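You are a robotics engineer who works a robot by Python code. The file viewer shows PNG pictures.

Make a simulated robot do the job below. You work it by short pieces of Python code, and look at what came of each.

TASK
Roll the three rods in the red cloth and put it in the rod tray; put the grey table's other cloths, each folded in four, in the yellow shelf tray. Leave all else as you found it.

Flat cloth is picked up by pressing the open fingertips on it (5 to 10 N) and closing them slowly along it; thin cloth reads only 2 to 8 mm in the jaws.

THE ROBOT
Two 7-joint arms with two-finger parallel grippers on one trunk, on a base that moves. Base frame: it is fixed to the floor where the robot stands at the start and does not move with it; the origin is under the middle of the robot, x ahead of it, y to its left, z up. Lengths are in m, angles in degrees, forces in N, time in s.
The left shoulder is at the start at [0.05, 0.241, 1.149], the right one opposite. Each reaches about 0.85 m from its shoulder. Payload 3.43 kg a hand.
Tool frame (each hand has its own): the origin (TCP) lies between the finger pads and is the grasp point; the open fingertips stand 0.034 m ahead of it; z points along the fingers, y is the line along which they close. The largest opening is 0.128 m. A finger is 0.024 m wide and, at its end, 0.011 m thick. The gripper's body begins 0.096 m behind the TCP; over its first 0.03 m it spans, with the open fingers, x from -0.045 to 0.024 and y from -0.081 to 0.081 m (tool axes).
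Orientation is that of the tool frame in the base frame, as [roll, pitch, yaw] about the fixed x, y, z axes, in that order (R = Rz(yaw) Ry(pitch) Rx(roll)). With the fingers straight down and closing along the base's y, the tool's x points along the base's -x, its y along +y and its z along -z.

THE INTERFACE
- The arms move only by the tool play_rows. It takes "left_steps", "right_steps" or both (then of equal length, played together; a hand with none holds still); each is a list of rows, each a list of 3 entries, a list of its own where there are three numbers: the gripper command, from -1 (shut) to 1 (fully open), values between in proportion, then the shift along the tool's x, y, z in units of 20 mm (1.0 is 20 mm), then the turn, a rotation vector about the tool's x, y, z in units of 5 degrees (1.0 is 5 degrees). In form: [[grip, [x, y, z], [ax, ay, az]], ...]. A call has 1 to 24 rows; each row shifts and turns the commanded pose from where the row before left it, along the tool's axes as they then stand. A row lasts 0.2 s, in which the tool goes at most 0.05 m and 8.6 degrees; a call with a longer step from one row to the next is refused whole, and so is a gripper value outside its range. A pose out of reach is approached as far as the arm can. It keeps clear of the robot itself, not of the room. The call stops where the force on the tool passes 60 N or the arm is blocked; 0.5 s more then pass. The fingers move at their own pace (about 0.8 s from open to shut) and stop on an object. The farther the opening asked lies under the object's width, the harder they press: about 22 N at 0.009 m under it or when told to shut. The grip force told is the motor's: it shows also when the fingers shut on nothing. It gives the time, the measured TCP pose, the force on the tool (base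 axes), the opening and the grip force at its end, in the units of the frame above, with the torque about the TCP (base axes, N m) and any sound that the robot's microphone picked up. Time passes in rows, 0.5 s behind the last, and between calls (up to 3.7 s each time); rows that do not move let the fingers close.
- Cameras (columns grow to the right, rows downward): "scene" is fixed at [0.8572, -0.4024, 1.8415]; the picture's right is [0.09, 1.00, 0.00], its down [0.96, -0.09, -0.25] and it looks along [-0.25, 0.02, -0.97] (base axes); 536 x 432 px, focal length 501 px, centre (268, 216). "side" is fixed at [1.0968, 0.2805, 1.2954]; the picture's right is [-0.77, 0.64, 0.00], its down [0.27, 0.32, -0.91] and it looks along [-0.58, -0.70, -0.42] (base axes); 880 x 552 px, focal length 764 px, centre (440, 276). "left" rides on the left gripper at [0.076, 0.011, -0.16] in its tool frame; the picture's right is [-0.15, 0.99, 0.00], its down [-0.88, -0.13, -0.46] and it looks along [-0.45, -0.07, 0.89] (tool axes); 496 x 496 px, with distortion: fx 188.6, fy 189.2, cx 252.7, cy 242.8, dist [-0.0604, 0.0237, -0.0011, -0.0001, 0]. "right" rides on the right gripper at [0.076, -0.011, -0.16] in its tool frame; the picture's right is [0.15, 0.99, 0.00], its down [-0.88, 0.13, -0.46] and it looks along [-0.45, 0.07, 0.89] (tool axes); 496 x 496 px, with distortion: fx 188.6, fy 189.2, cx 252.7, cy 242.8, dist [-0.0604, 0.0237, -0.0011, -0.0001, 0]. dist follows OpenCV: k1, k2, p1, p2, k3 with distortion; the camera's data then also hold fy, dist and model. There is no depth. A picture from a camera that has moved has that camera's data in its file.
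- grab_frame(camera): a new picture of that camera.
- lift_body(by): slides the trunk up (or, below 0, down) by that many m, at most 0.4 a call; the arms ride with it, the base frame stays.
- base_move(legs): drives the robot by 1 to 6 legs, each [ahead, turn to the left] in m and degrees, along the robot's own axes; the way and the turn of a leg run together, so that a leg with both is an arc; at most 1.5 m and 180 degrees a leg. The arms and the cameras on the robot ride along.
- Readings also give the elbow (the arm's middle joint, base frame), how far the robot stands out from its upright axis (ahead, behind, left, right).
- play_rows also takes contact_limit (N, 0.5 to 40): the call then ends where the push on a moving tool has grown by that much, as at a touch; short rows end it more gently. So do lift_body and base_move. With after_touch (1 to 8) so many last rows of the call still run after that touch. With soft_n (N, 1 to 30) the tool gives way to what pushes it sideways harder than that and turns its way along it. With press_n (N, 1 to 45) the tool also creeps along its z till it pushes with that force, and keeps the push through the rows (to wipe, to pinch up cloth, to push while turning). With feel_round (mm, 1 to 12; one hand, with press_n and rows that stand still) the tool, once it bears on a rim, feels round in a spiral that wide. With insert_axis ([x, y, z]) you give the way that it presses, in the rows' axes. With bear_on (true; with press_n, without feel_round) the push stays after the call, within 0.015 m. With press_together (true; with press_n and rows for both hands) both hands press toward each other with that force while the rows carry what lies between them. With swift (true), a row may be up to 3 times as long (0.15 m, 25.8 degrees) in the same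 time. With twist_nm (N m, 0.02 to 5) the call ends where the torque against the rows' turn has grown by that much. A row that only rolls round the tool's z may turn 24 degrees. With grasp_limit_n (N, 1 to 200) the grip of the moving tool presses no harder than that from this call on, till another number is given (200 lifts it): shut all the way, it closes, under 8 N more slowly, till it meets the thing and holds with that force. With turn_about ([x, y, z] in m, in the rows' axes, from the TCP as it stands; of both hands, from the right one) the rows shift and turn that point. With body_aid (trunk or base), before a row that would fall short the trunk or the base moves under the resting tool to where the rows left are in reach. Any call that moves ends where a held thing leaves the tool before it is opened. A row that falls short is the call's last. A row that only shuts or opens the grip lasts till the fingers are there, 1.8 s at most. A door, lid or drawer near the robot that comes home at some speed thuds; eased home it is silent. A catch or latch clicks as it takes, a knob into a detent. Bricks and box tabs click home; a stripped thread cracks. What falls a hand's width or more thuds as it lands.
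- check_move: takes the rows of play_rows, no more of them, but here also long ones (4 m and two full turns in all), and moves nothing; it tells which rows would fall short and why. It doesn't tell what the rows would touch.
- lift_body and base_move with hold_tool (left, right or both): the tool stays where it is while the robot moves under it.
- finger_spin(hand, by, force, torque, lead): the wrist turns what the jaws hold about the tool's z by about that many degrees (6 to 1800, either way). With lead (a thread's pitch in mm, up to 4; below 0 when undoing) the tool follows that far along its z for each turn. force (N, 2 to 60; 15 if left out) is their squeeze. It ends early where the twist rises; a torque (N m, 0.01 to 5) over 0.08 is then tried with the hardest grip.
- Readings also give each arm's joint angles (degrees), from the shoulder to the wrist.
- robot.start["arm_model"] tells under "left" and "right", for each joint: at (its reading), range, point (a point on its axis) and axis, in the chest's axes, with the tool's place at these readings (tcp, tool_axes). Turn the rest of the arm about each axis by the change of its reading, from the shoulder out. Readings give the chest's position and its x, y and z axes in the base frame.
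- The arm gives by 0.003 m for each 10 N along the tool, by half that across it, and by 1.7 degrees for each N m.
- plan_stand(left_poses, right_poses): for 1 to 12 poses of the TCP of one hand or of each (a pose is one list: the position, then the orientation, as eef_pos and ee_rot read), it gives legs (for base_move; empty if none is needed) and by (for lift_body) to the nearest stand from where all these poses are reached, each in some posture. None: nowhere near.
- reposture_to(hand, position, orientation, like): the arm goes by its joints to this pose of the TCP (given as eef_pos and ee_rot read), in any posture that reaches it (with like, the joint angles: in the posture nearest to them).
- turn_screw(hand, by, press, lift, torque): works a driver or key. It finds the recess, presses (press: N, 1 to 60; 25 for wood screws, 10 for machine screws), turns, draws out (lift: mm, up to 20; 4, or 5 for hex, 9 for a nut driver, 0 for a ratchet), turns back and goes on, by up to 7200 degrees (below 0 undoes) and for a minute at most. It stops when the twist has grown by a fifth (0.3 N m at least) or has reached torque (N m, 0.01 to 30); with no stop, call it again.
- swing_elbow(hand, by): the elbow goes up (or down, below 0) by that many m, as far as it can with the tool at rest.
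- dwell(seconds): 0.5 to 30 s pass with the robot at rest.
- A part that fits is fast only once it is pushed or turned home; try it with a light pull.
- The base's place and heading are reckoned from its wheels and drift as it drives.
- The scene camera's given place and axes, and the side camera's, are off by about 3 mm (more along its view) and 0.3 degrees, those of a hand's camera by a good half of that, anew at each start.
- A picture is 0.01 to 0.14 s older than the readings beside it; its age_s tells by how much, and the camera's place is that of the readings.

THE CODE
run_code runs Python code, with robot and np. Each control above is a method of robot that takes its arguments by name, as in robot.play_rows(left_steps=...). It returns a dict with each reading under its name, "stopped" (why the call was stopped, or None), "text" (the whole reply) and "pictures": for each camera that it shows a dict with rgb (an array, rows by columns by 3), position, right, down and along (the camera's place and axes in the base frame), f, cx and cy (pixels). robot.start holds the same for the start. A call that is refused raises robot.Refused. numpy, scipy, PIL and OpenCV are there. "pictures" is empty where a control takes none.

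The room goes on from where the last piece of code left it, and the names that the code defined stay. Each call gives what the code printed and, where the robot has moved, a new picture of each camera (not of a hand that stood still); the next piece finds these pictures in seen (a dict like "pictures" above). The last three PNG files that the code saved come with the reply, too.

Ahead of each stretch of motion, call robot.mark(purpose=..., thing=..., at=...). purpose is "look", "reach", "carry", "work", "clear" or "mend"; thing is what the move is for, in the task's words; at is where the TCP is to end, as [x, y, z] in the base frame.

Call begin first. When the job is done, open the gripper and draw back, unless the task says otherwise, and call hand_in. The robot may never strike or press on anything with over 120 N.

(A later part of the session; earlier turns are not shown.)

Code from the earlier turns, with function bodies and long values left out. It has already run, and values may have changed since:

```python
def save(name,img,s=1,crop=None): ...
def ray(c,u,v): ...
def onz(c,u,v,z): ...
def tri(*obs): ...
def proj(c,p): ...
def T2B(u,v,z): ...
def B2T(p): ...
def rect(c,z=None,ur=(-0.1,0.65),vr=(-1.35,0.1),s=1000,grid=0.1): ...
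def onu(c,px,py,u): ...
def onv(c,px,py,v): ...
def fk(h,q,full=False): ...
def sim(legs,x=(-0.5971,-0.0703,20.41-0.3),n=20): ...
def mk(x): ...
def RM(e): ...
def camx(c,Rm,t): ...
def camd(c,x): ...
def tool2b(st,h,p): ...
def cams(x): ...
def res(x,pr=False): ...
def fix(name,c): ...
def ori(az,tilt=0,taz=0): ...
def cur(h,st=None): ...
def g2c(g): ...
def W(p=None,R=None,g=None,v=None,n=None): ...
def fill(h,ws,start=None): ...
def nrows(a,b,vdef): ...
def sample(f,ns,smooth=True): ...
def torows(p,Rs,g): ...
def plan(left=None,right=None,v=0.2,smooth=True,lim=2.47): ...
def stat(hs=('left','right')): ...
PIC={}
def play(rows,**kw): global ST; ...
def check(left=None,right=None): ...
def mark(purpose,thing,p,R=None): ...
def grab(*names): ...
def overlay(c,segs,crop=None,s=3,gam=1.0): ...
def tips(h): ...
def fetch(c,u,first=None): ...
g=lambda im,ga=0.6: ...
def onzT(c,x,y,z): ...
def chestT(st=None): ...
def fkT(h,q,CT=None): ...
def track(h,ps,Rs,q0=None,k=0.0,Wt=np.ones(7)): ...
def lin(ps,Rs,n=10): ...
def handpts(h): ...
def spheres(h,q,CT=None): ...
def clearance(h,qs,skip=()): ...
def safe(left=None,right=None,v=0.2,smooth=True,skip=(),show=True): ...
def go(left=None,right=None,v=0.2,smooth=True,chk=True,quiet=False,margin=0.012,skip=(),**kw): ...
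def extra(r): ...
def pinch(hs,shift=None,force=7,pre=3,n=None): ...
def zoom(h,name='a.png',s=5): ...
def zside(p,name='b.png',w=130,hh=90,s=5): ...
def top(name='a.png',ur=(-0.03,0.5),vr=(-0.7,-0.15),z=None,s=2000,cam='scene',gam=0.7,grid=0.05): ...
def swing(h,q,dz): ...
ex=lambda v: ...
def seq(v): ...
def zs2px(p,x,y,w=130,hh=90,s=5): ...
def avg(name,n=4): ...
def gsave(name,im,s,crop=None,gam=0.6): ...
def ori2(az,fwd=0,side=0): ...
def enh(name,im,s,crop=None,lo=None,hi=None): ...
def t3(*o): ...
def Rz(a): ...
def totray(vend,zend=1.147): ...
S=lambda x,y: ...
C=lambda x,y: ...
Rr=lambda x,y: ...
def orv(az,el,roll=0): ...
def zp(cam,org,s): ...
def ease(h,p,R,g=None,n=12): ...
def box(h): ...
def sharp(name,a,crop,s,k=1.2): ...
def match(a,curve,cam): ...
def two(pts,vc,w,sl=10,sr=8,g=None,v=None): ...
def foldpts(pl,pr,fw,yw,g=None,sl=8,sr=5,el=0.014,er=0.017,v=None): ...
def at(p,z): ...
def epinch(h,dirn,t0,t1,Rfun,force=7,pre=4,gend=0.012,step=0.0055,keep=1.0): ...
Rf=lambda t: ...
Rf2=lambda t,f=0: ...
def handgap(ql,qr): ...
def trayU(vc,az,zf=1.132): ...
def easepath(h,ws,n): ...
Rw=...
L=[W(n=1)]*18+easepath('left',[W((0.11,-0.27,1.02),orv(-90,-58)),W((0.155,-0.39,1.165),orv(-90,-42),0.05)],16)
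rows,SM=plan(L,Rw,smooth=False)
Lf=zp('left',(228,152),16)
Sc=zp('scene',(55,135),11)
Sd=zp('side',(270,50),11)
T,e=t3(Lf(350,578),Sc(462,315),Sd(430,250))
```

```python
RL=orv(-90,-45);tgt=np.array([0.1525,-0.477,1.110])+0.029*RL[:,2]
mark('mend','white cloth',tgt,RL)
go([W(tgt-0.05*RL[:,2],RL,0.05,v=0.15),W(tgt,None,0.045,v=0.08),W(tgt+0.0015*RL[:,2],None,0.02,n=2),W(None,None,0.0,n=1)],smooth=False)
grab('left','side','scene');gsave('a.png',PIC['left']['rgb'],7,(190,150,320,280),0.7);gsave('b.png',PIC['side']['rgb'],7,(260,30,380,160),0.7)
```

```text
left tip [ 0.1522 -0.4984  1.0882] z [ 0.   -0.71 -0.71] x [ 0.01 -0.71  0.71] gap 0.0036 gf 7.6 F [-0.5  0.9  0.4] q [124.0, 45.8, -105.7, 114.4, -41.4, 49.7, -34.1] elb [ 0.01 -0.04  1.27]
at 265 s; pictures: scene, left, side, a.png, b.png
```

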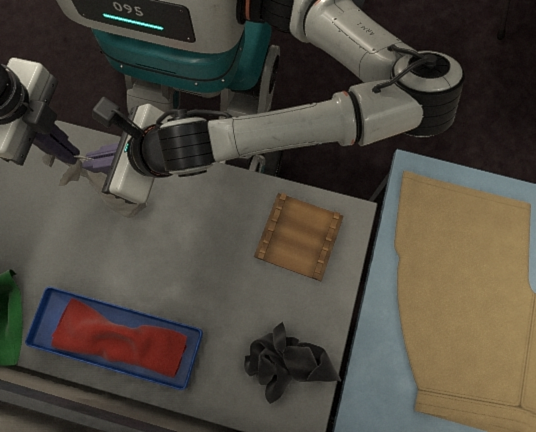

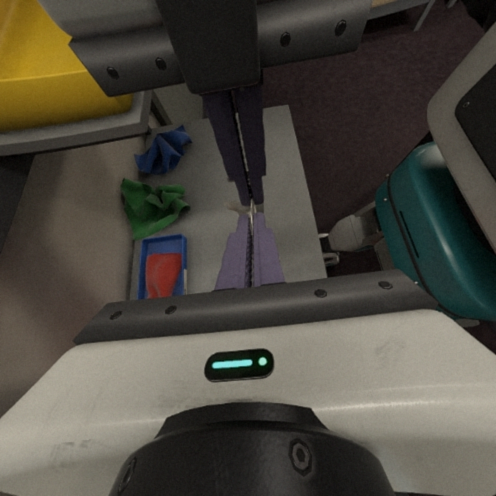

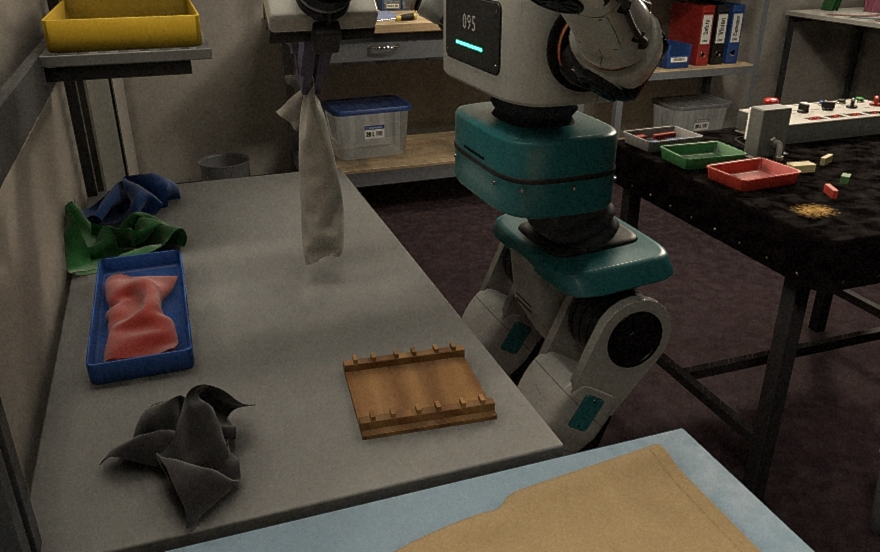

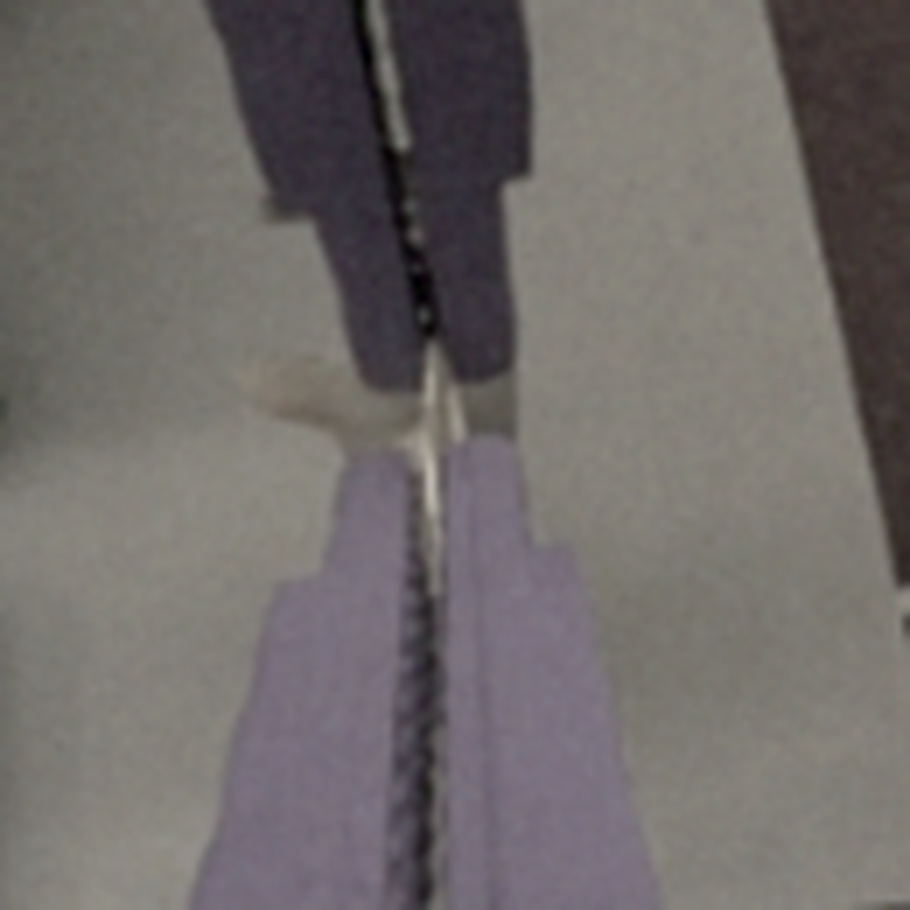

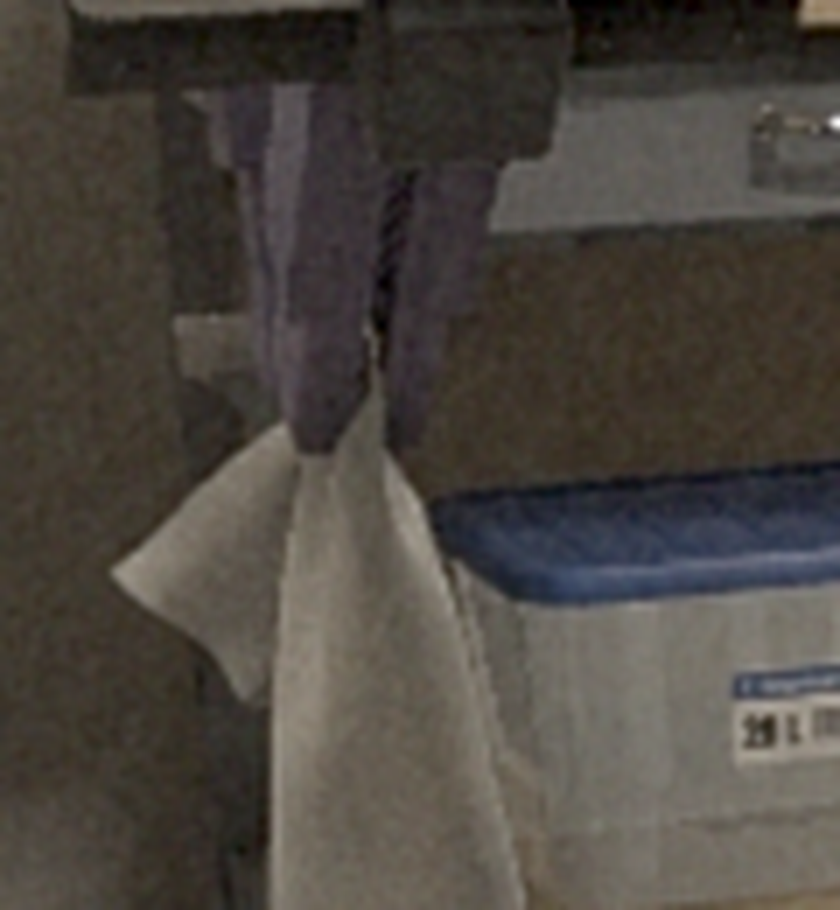

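```python
pr,_=cur('right');pl,_=cur('left')
Rw=[W(pr+[0,-0.002,0.003],None,0.035,n=2),W(pr+[0,-0.03,0.035],ori2(-90,0,14),v=0.12),W((0.145,-0.63,1.07),orv(88,-50,180),0.06),W((0.145,-0.645,1.0),orv(86,-27,180),0.07)]
L=[W(n=2),W(),W(pl+[0,0,-0.01]),W(pl+[0,0,-0.02])]
safe(L,Rw);mark('mend','white cloth',Rw[-1]['p'],Rw[-1]['R'])
go(L,Rw)
robot.dwell(seconds=2.0);grab('left','right','side','scene')
gsave('a.png',PIC['left']['rgb'],6,(180,120,330,280),0.7);gsave('b.png',PIC['side']['rgb'],4.5,(230,70,410,300),0.7);gsave('c.png',PIC['right']['rgb'],6,(170,130,340,300),0.7)
```

```text
left 11 rows; end q [ 120.   47. -104.  116.  -46.   49.  -33.] elbow [ 0.01 -0.04  1.26] {}
right 11 rows; end q [ 74.  85. -79. 120. 145. -53. -73.] elbow [-0.13 -1.04  1.14] {'shelf': (0.049, 8, 'hand'), 'yfront': (0.056, 6, 'hand')}
left tip [ 0.1523 -0.499   1.0686] z [ 0.   -0.71 -0.71] x [ 0.01 -0.71  0.71] gap 0.0025 gf 5.0 F [-0.9 -1.3  0.7] q [123.2, 45.9, -108.1, 115.9, -42.5, 46.7, -35.2] elb [ 0.01 -0.04  1.27]
right tip [ 0.1451 -0.6446  1.0001] z [ 0.06  0.89 -0.45] x [-0.03 -0.45 -0.89] gap 0.0703 gf 0.1 F [-1.8  0.  -2.2] q [78.1, 84.4, -83.2, 119.5, 145.7, -53.3, -73.6] elb [-0.12 -1.04  1.14]
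at 270 s; pictures: scene, right, left, side, a.png, b.png, c.png
```

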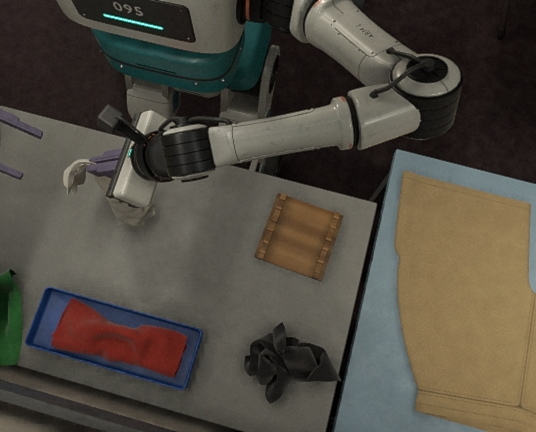

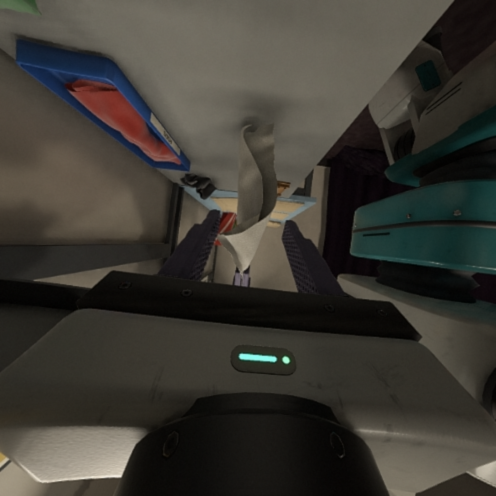

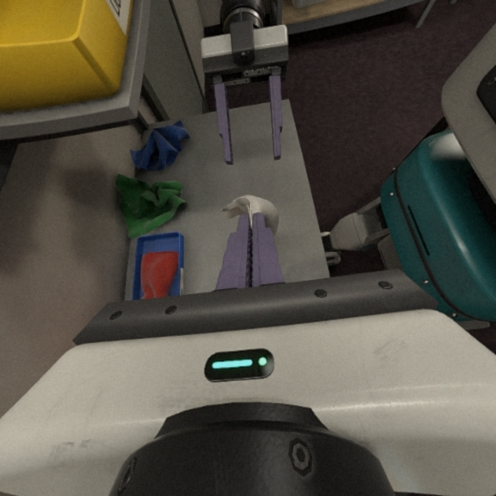

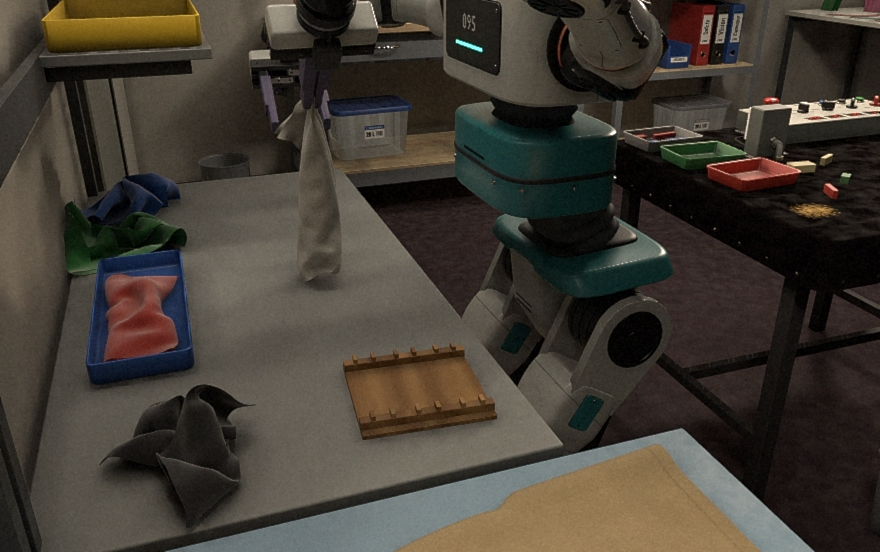

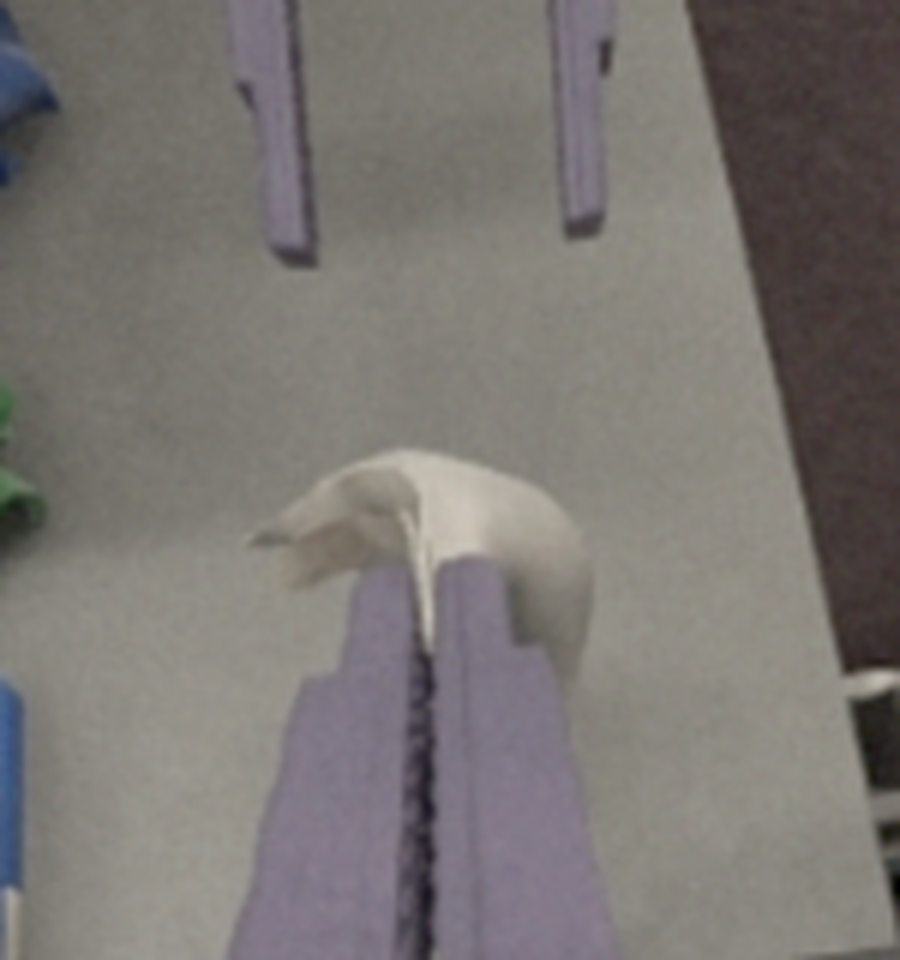

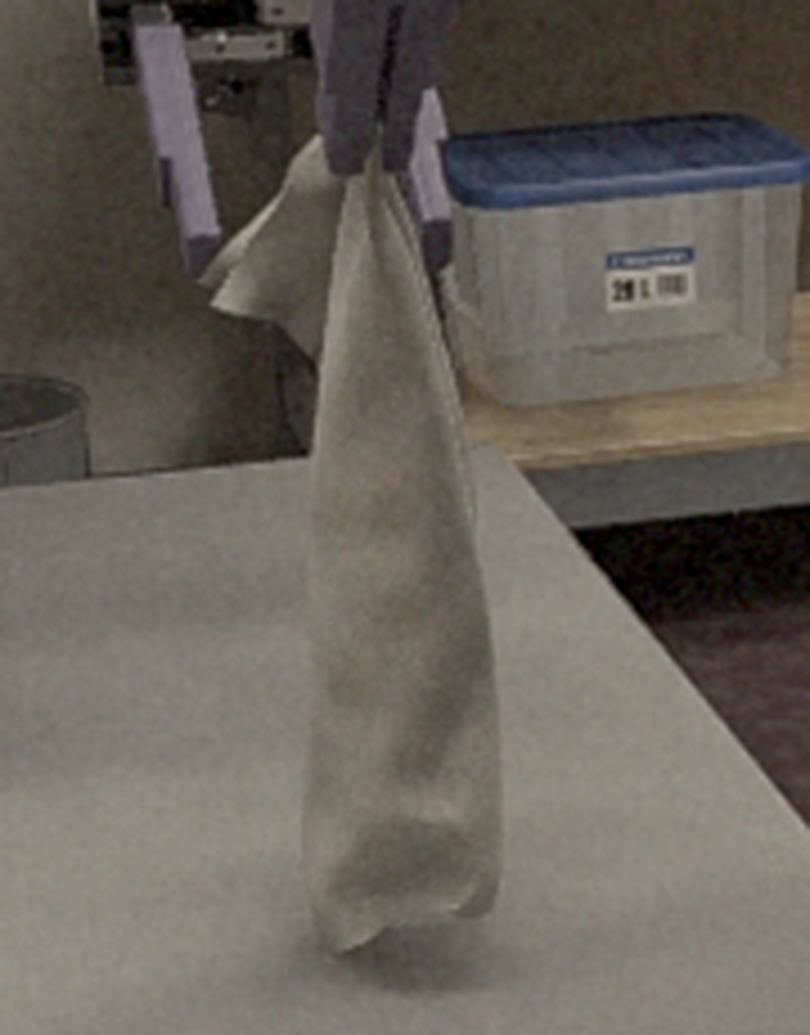

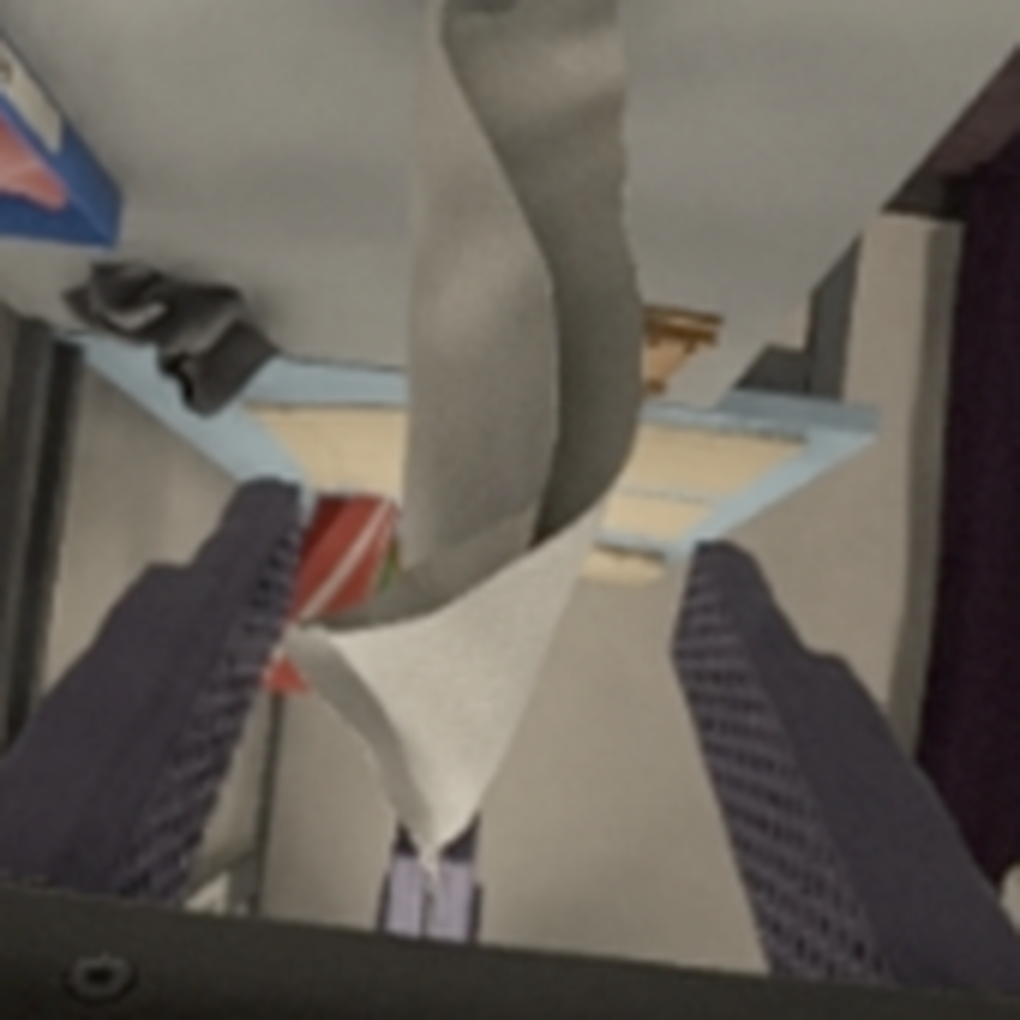

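```python
grab('left','right','side','scene');avg('left',5);avg('scene',6);avg('side',5);avg('right',5)
sharp('a.png',PIC['right']['rgb'],(205,200,290,290),11,0.6);sharp('b.png',PIC['scene']['rgb'],(50,145,115,210),15,0.8);sharp('c.png',PIC['side']['rgb'],(265,90,330,165),13,0.8)
```

```text
at 270 s; pictures: a.png, b.png, c.png
```

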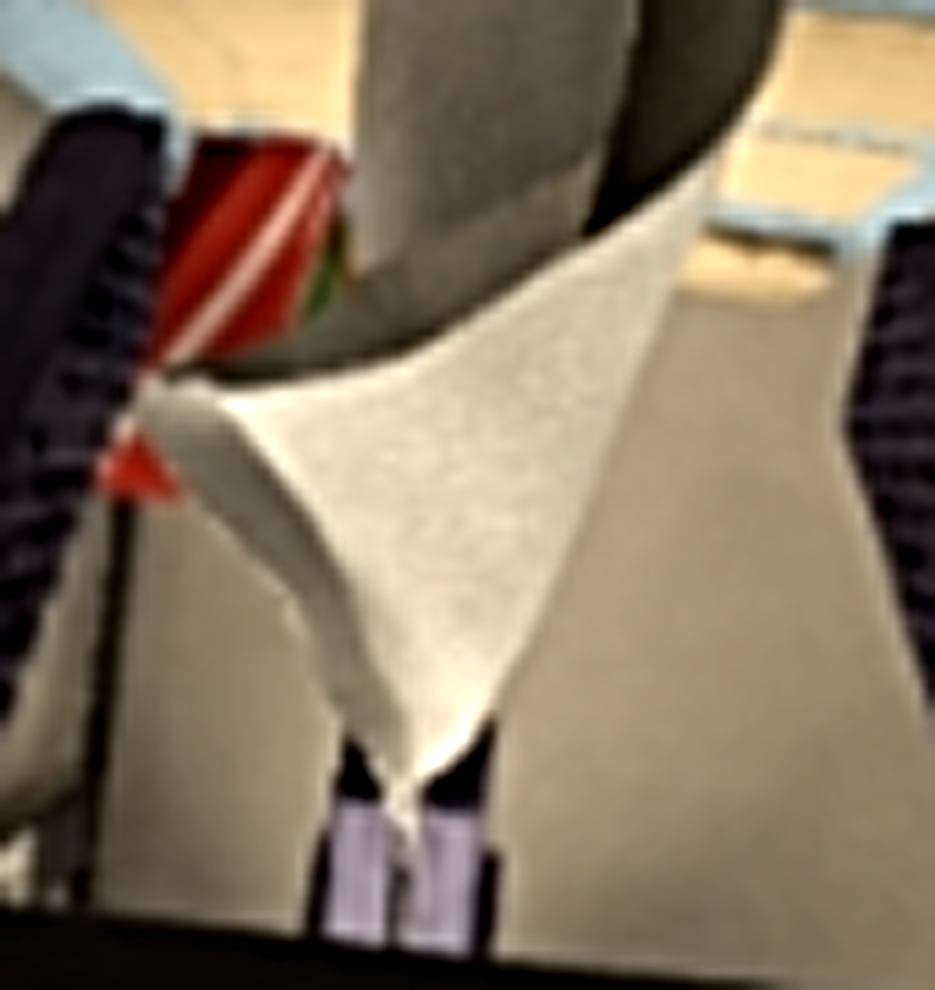

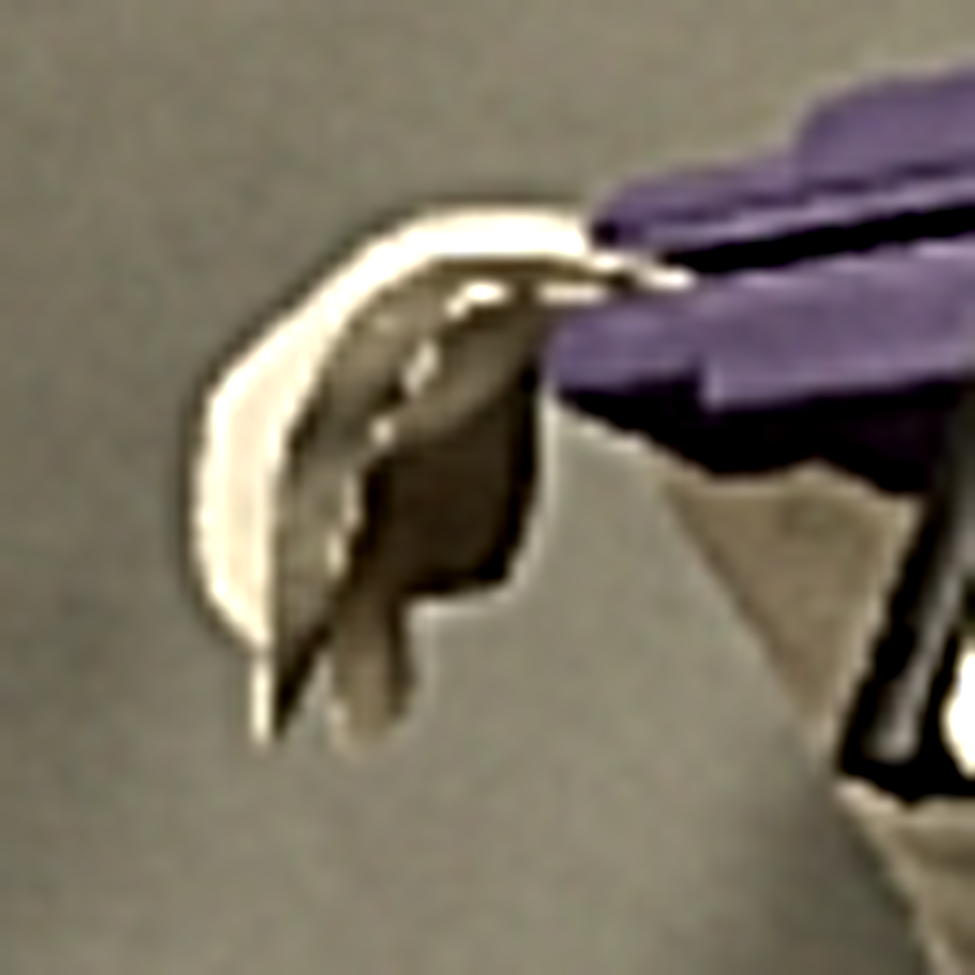

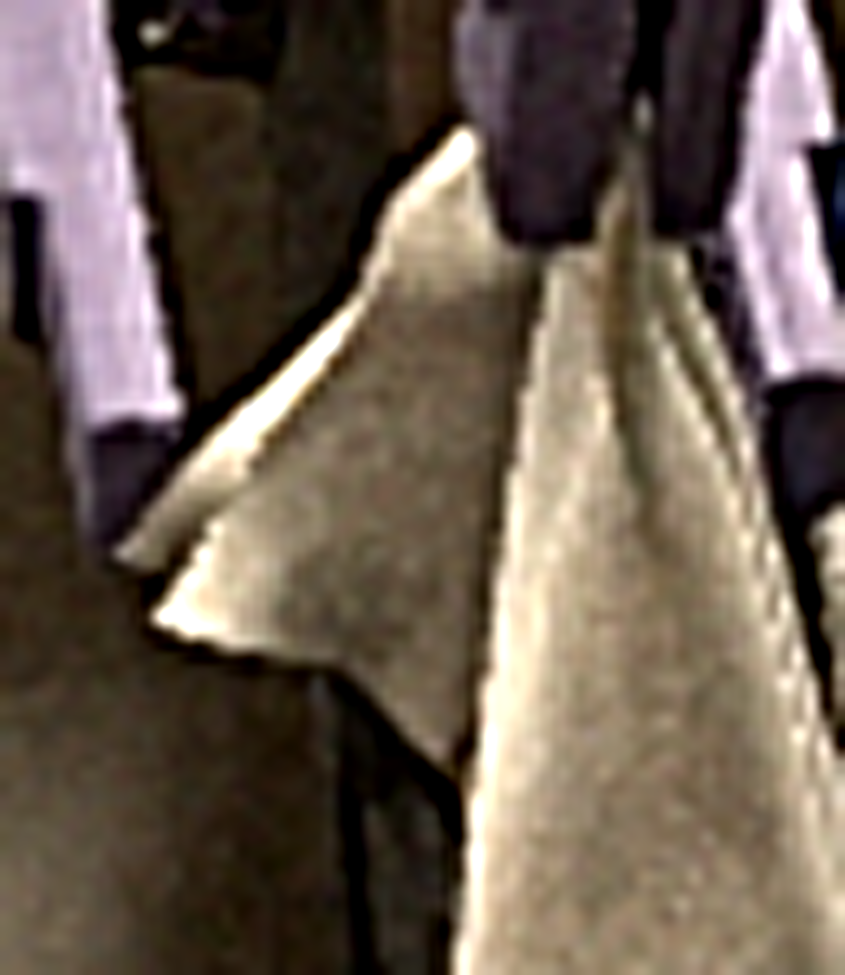

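```python
Rg=zp('right',(205,200),11);Sc=zp('scene',(50,145),15);Sd=zp('side',(265,90),13)
print('outer tip',t3(Sc(265,745),Sd(115,555)),t3(Sc(265,745),Sd(115,555),Rg(135,410)))
print('inner tip',t3(Sc(350,752),Sd(155,620)),t3(Sc(350,752),Sd(155,620),Rg(150,378)))
te=[(265,745),(272,650),(280,470),(330,350),(430,265),(600,265)]
for a in [(200,455),(270,385),(340,310),(400,200)]: print('outer top edge',match(Sd(*a),te,Sc))
le=[(265,745),(250,660),(205,580),(200,450),(235,370),(330,275),(430,220)]
for a in [(225,400),(320,385),(410,360),(500,295)]: print('outer long edge',match(Rg(*a),le,Sc))
print('inner long',t3(Sd(325,665),Sc(410,600)),t3(Sd(450,790),Sc(505,585)))
```

```text
outer tip (array([ 0.2009, -0.5492,  1.0149]), np.float64(0.0015)) (array([ 0.2003, -0.5483,  1.0159]), np.float64(0.0025))
inner tip (array([ 0.198 , -0.5423,  1.0089]), np.float64(0.0015)) (array([ 0.1983, -0.5411,  1.0104]), np.float64(0.002))
outer top edge (array([ 0.1924, -0.5465,  1.0259]), np.float64(0.0001), array([271., 667.]))
outer top edge (array([ 0.1843, -0.5461,  1.0332]), np.float64(0.0004), array([275., 585.]))
outer top edge (array([ 0.1753, -0.5459,  1.0411]), np.float64(0.0001), array([279., 486.]))
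outer top edge (array([ 0.1685, -0.5399,  1.0542]), np.float64(0.0002), array([307., 405.]))
outer long edge (array([ 0.1837, -0.562 ,  1.0137]), np.float64(0.0), array([213., 595.]))
outer long edge (array([ 0.1697, -0.5705,  1.0102]), np.float64(0.0002), array([201., 474.]))
outer long edge (array([ 0.1581, -0.5738,  1.0054]), np.float64(0.0001), array([225., 392.]))
outer long edge (array([ 0.1475, -0.5763,  0.9954]), np.float64(0.0003), array([270., 335.]))
inner long (array([ 0.1782, -0.5457,  1.0013]), np.float64(0.0024)) (array([ 0.1679, -0.5424,  0.9861]), np.float64(0.0001))
at 270 s; pictures: none, as the robot has not moved
```

```python
L=ease('left',(0.152,-0.485,1.075),ori2(-90,0,12),n=12);Rw=ease('right',(0.148,-0.625,0.985),None,None,n=12)
safe(L,Rw,smooth=False);rows,SM=plan(L,Rw,smooth=False);print(handgap(track('left',*SM['left'][:2],k=0.006),track('right',*SM['right'][:2],k=0.006)).min())
mark('mend','white cloth',L[-1]['p'],L[-1]['R'])
go(L,Rw,smooth=False,grasp_limit_n=200)
robot.dwell(seconds=1.5);grab('left','right','side','scene')
gsave('a.png',PIC['left']['rgb'],6,(180,120,330,280),0.7);gsave('b.png',PIC['side']['rgb'],4.5,(230,70,410,300),0.7);gsave('c.png',PIC['right']['rgb'],6,(170,130,340,300),0.7)
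```

```text
left 12 rows; end q [ 137.    1. -111.   84.  -45.   92.  -21.] elbow [ 0.03 -0.27  1.37] {}
right 12 rows; end q [ 72.  81. -79. 120. 143. -50. -72.] elbow [-0.11 -1.04  1.13] {'shelf': (0.054, 7, 'hand')}
0.178
left tip [ 0.1523 -0.4851  1.0751] z [ 0.    0.21 -0.98] x [-0.   -0.98 -0.21] gap 0.0025 gf 5.1 F [-1.7  0.1 -1.4] q [139.3, 0.0, -114.0, 84.2, -42.1, 90.2, -22.8] elb [ 0.02 -0.27  1.38]
right tip [ 0.1478 -0.6252  0.9847] z [ 0.06  0.89 -0.45] x [-0.03 -0.45 -0.89] gap 0.0703 gf 0.0 F [-1.4  0.5  0.6] q [76.6, 81.5, -84.0, 120.3, 143.2, -49.4, -72.5] elb [-0.11 -1.04  1.14]
at 275 s; pictures: scene, right, left, side, a.png, b.png, c.png
```

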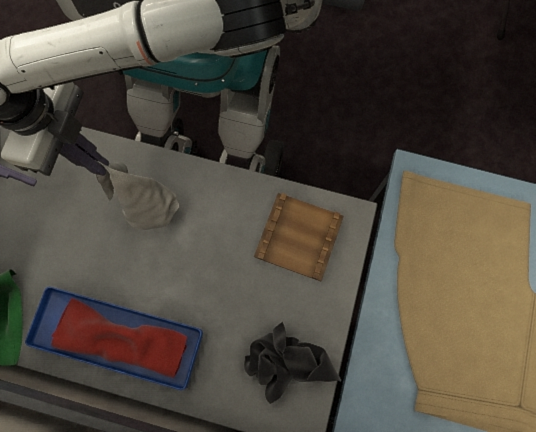

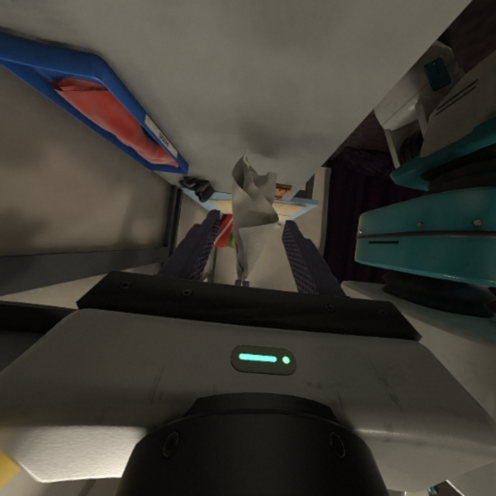

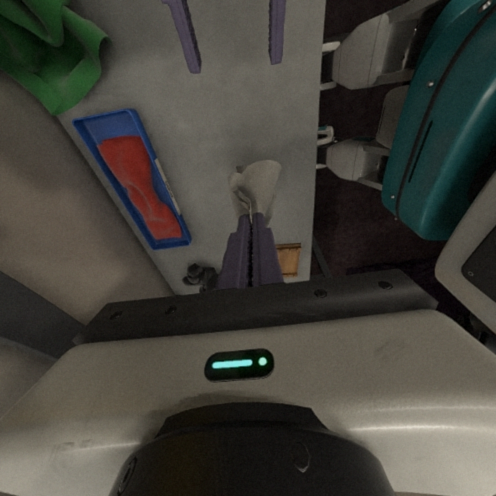

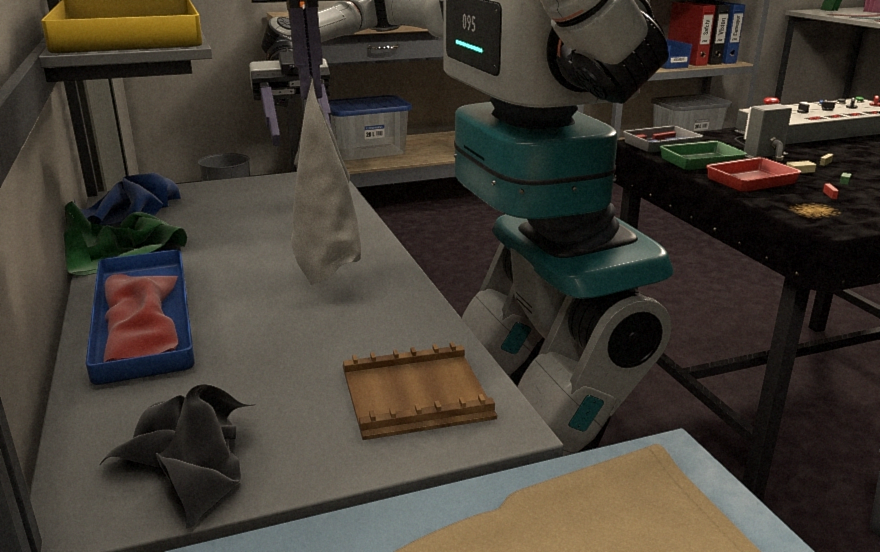

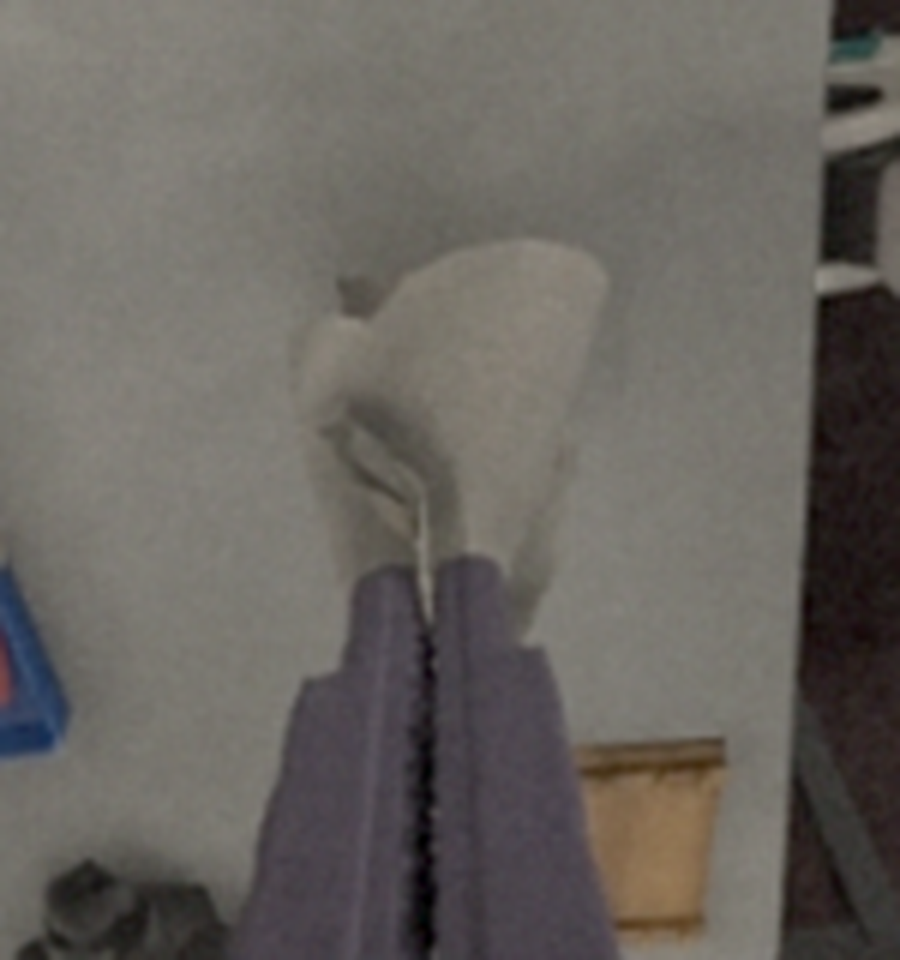

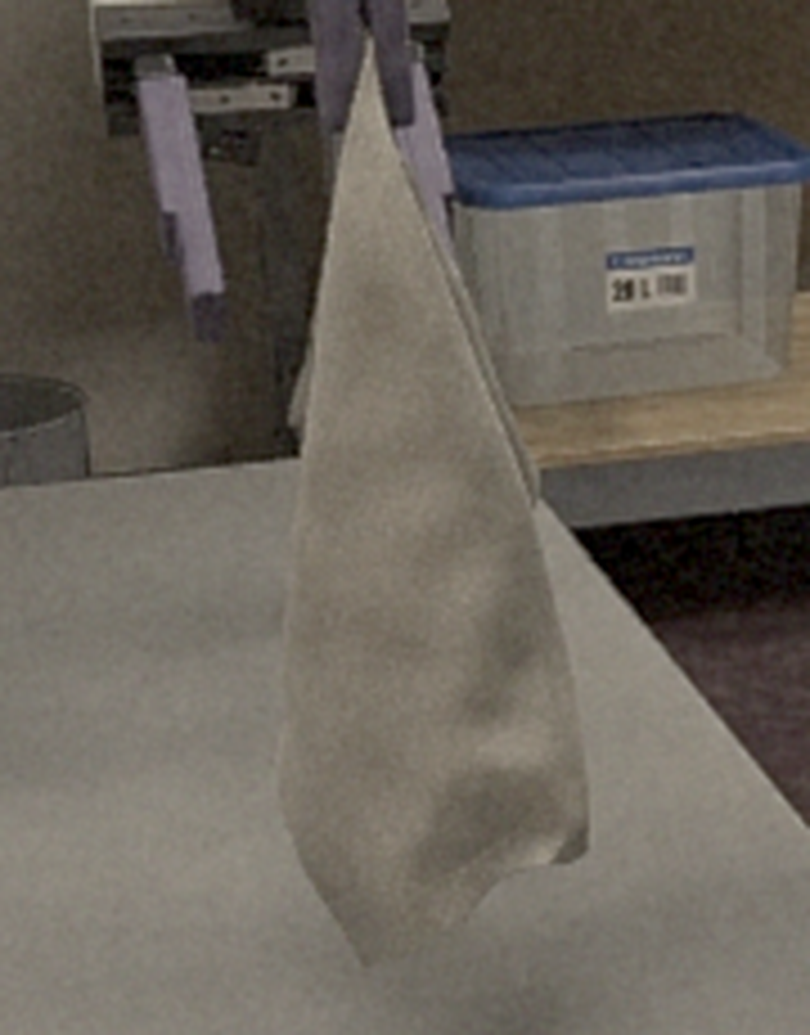

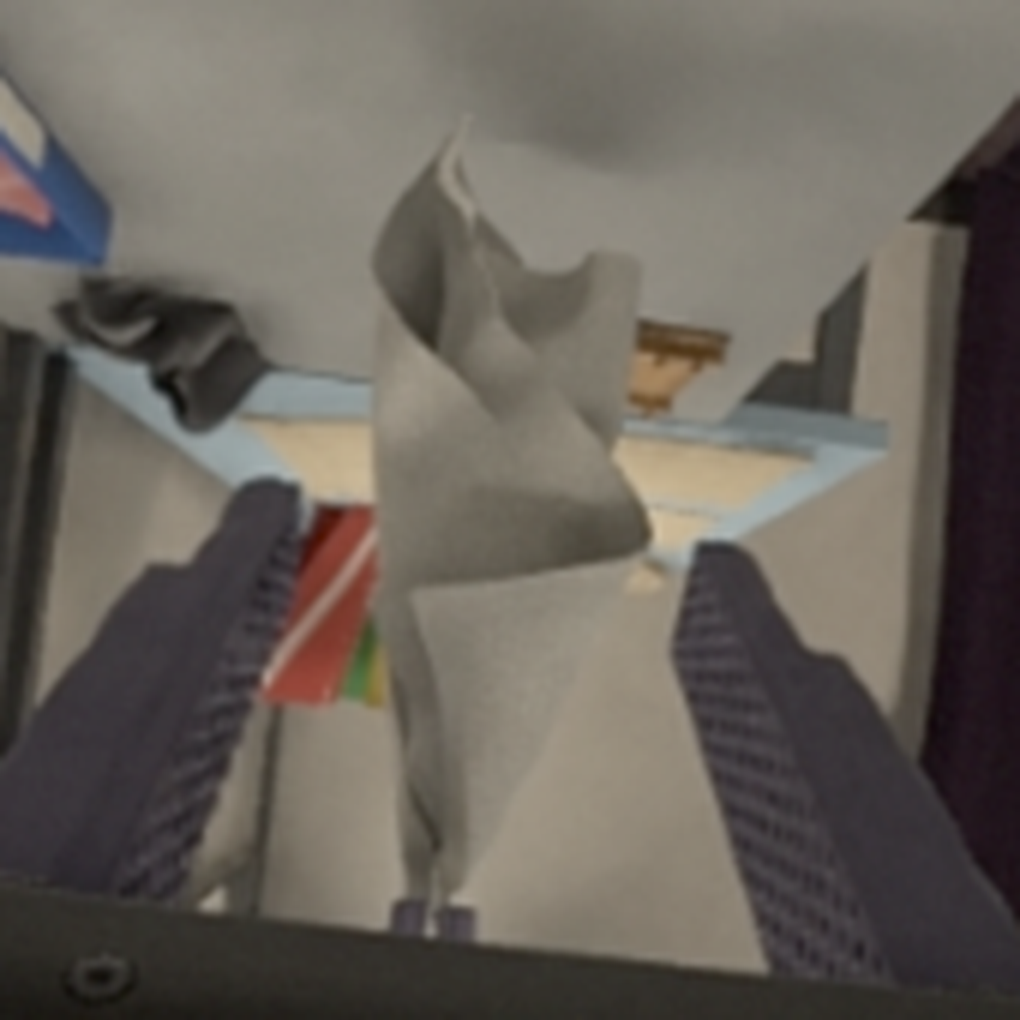

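```python
grab('left','right','side','scene');avg('left',5);avg('scene',6);avg('side',5);avg('right',5)
Rg=zp('right',(170,130),6);Lf=zp('left',(180,120),6);Sd=zp('side',(230,70),4.5)
print('corner',t3(Rg(415,595),Lf(325,430)),t3(Rg(415,595),Lf(345,405)),t3(Rg(415,595),Sd(290,420)))
le=[(345,400),(365,330),(410,275),(470,245),(540,240),(605,270)]
for a in [(450,585),(500,578),(560,565),(620,555),(650,545)]: print(match(Rg(*a),le,Lf))
sharp('a.png',PIC['right']['rgb'],(220,200,290,290),11,0.6);sharp('b.png',PIC['left']['rgb'],(220,150,290,230),12,0.8);sharp('c.png',PIC['scene']['rgb'],(85,150,150,215),14,0.8)
```

```text
corner (array([ 0.1739, -0.484 ,  0.9812]), np.float64(0.0027)) (array([ 0.1707, -0.4896,  0.9812]), np.float64(0.0002)) (array([ 0.1765, -0.5015,  0.9807]), np.float64(0.0066))
(array([ 0.1601, -0.5079,  0.9783]), np.float64(0.0002), array([373., 320.]))
(array([ 0.146 , -0.5171,  0.9753]), np.float64(0.0001), array([426., 267.]))
(array([ 0.1296, -0.5183,  0.9696]), np.float64(0.0002), array([495., 243.]))
(array([ 0.1131, -0.5124,  0.9639]), np.float64(0.0001), array([564., 251.]))
(array([ 0.1042, -0.5058,  0.959 ]), np.float64(0.0002), array([599., 267.]))
at 275 s; pictures: a.png, b.png, c.png
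```

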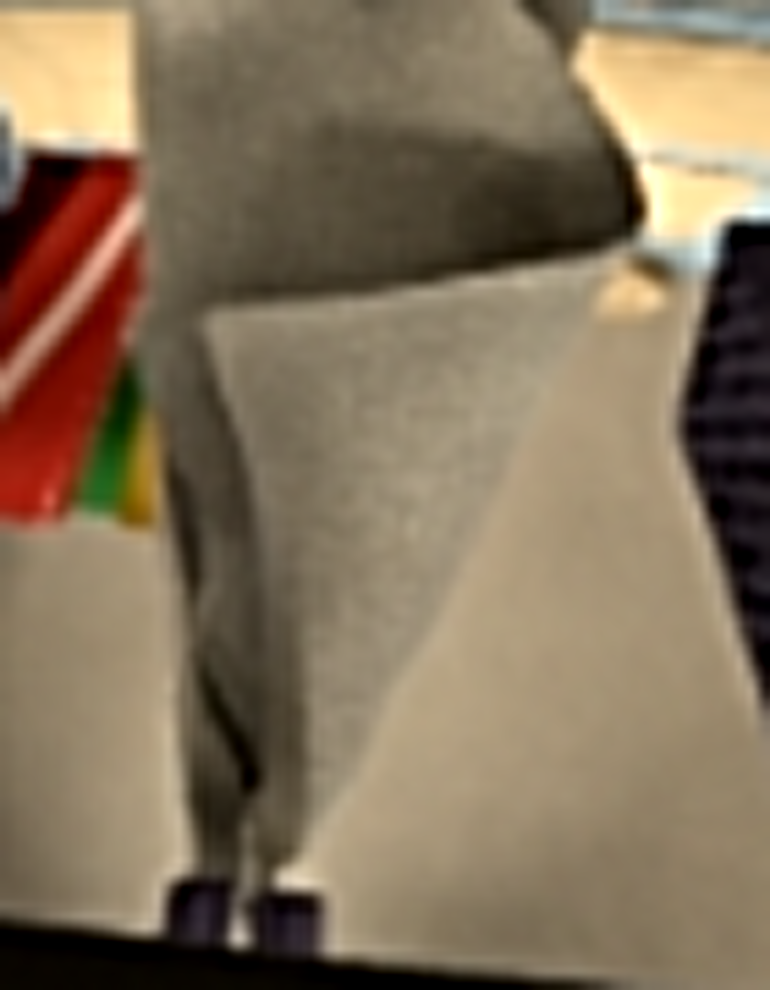

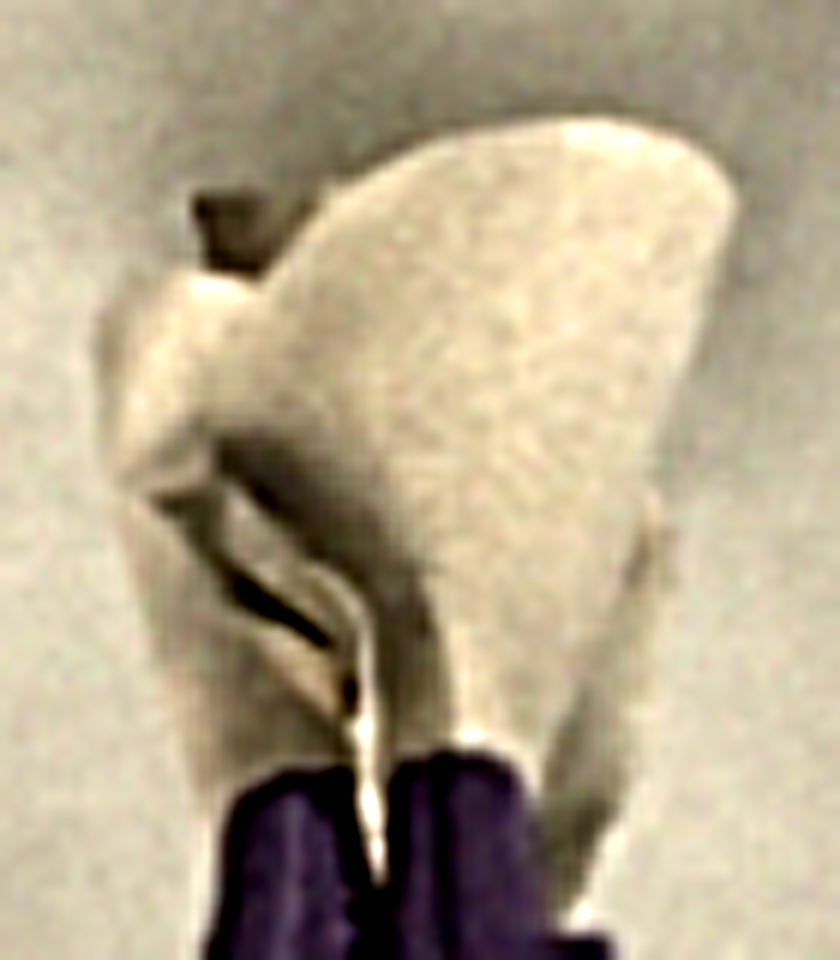

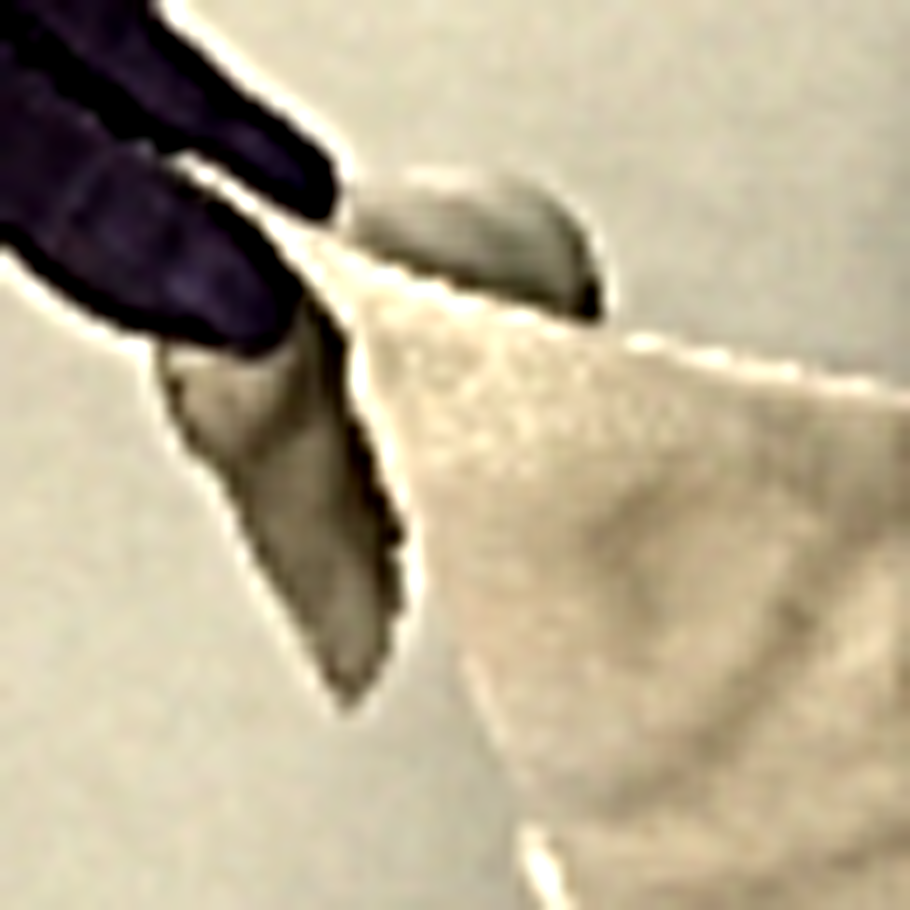

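```python
RLt=Rz(-122)@ori2(-90,0,12)
L=easepath('left',[W((0.16,-0.482,1.078),Rz(-60)@ori2(-90,0,12)),W((0.165,-0.48,1.072),Rz(-115)@ori2(-90,0,12)),W((0.165,-0.48,1.052),RLt)],24)
Rw=ease('right',(0.155,-0.585,0.995),orv(95,-24,180),0.045,n=24)
safe(L,Rw,smooth=False)
go(L,Rw,smooth=False)
robot.dwell(seconds=2.0);grab('left','right','side','scene')
gsave('a.png',PIC['left']['rgb'],6,(150,130,330,280),0.7);gsave('b.png',PIC['side']['rgb'],4.5,(230,70,410,300),0.7);gsave('c.png',PIC['right']['rgb'],6,(170,130,340,300),0.7)
```

```text
left 28 rows; end q [ 119.   22.  -90.  107.  -71.   85. -127.] elbow [ 0.07 -0.15  1.29] {}
right 28 rows; end q [ 66.  70. -71. 113. 142. -56. -72.] elbow [-0.06 -1.02  1.11] {'shelf': (0.025, 26, 'hand'), 'bracket': (0.057, 27, 'hand'), 'yfront': (0.042, 26, 'hand')}
left tip [ 0.1644 -0.4799  1.0518] z [ 0.17 -0.11 -0.98] x [-0.83  0.52 -0.21] gap 0.0025 gf 5.2 F [-1.  -0.3  0.6] q [122.6, 22.1, -94.1, 107.0, -68.0, 82.0, -128.5] elb [ 0.06 -0.16  1.31]
right tip [ 0.1549 -0.5845  0.9944] z [-0.08  0.91 -0.41] x [ 0.04 -0.4  -0.91] gap 0.0445 gf 0.2 F [-1.7  1.3 -0.9] q [78.9, 70.5, -85.8, 113.2, 147.3, -53.1, -76.8] elb [-0.05 -1.02  1.13]
at 283 s; pictures: scene, right, left, side, a.png, b.png, c.png
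```

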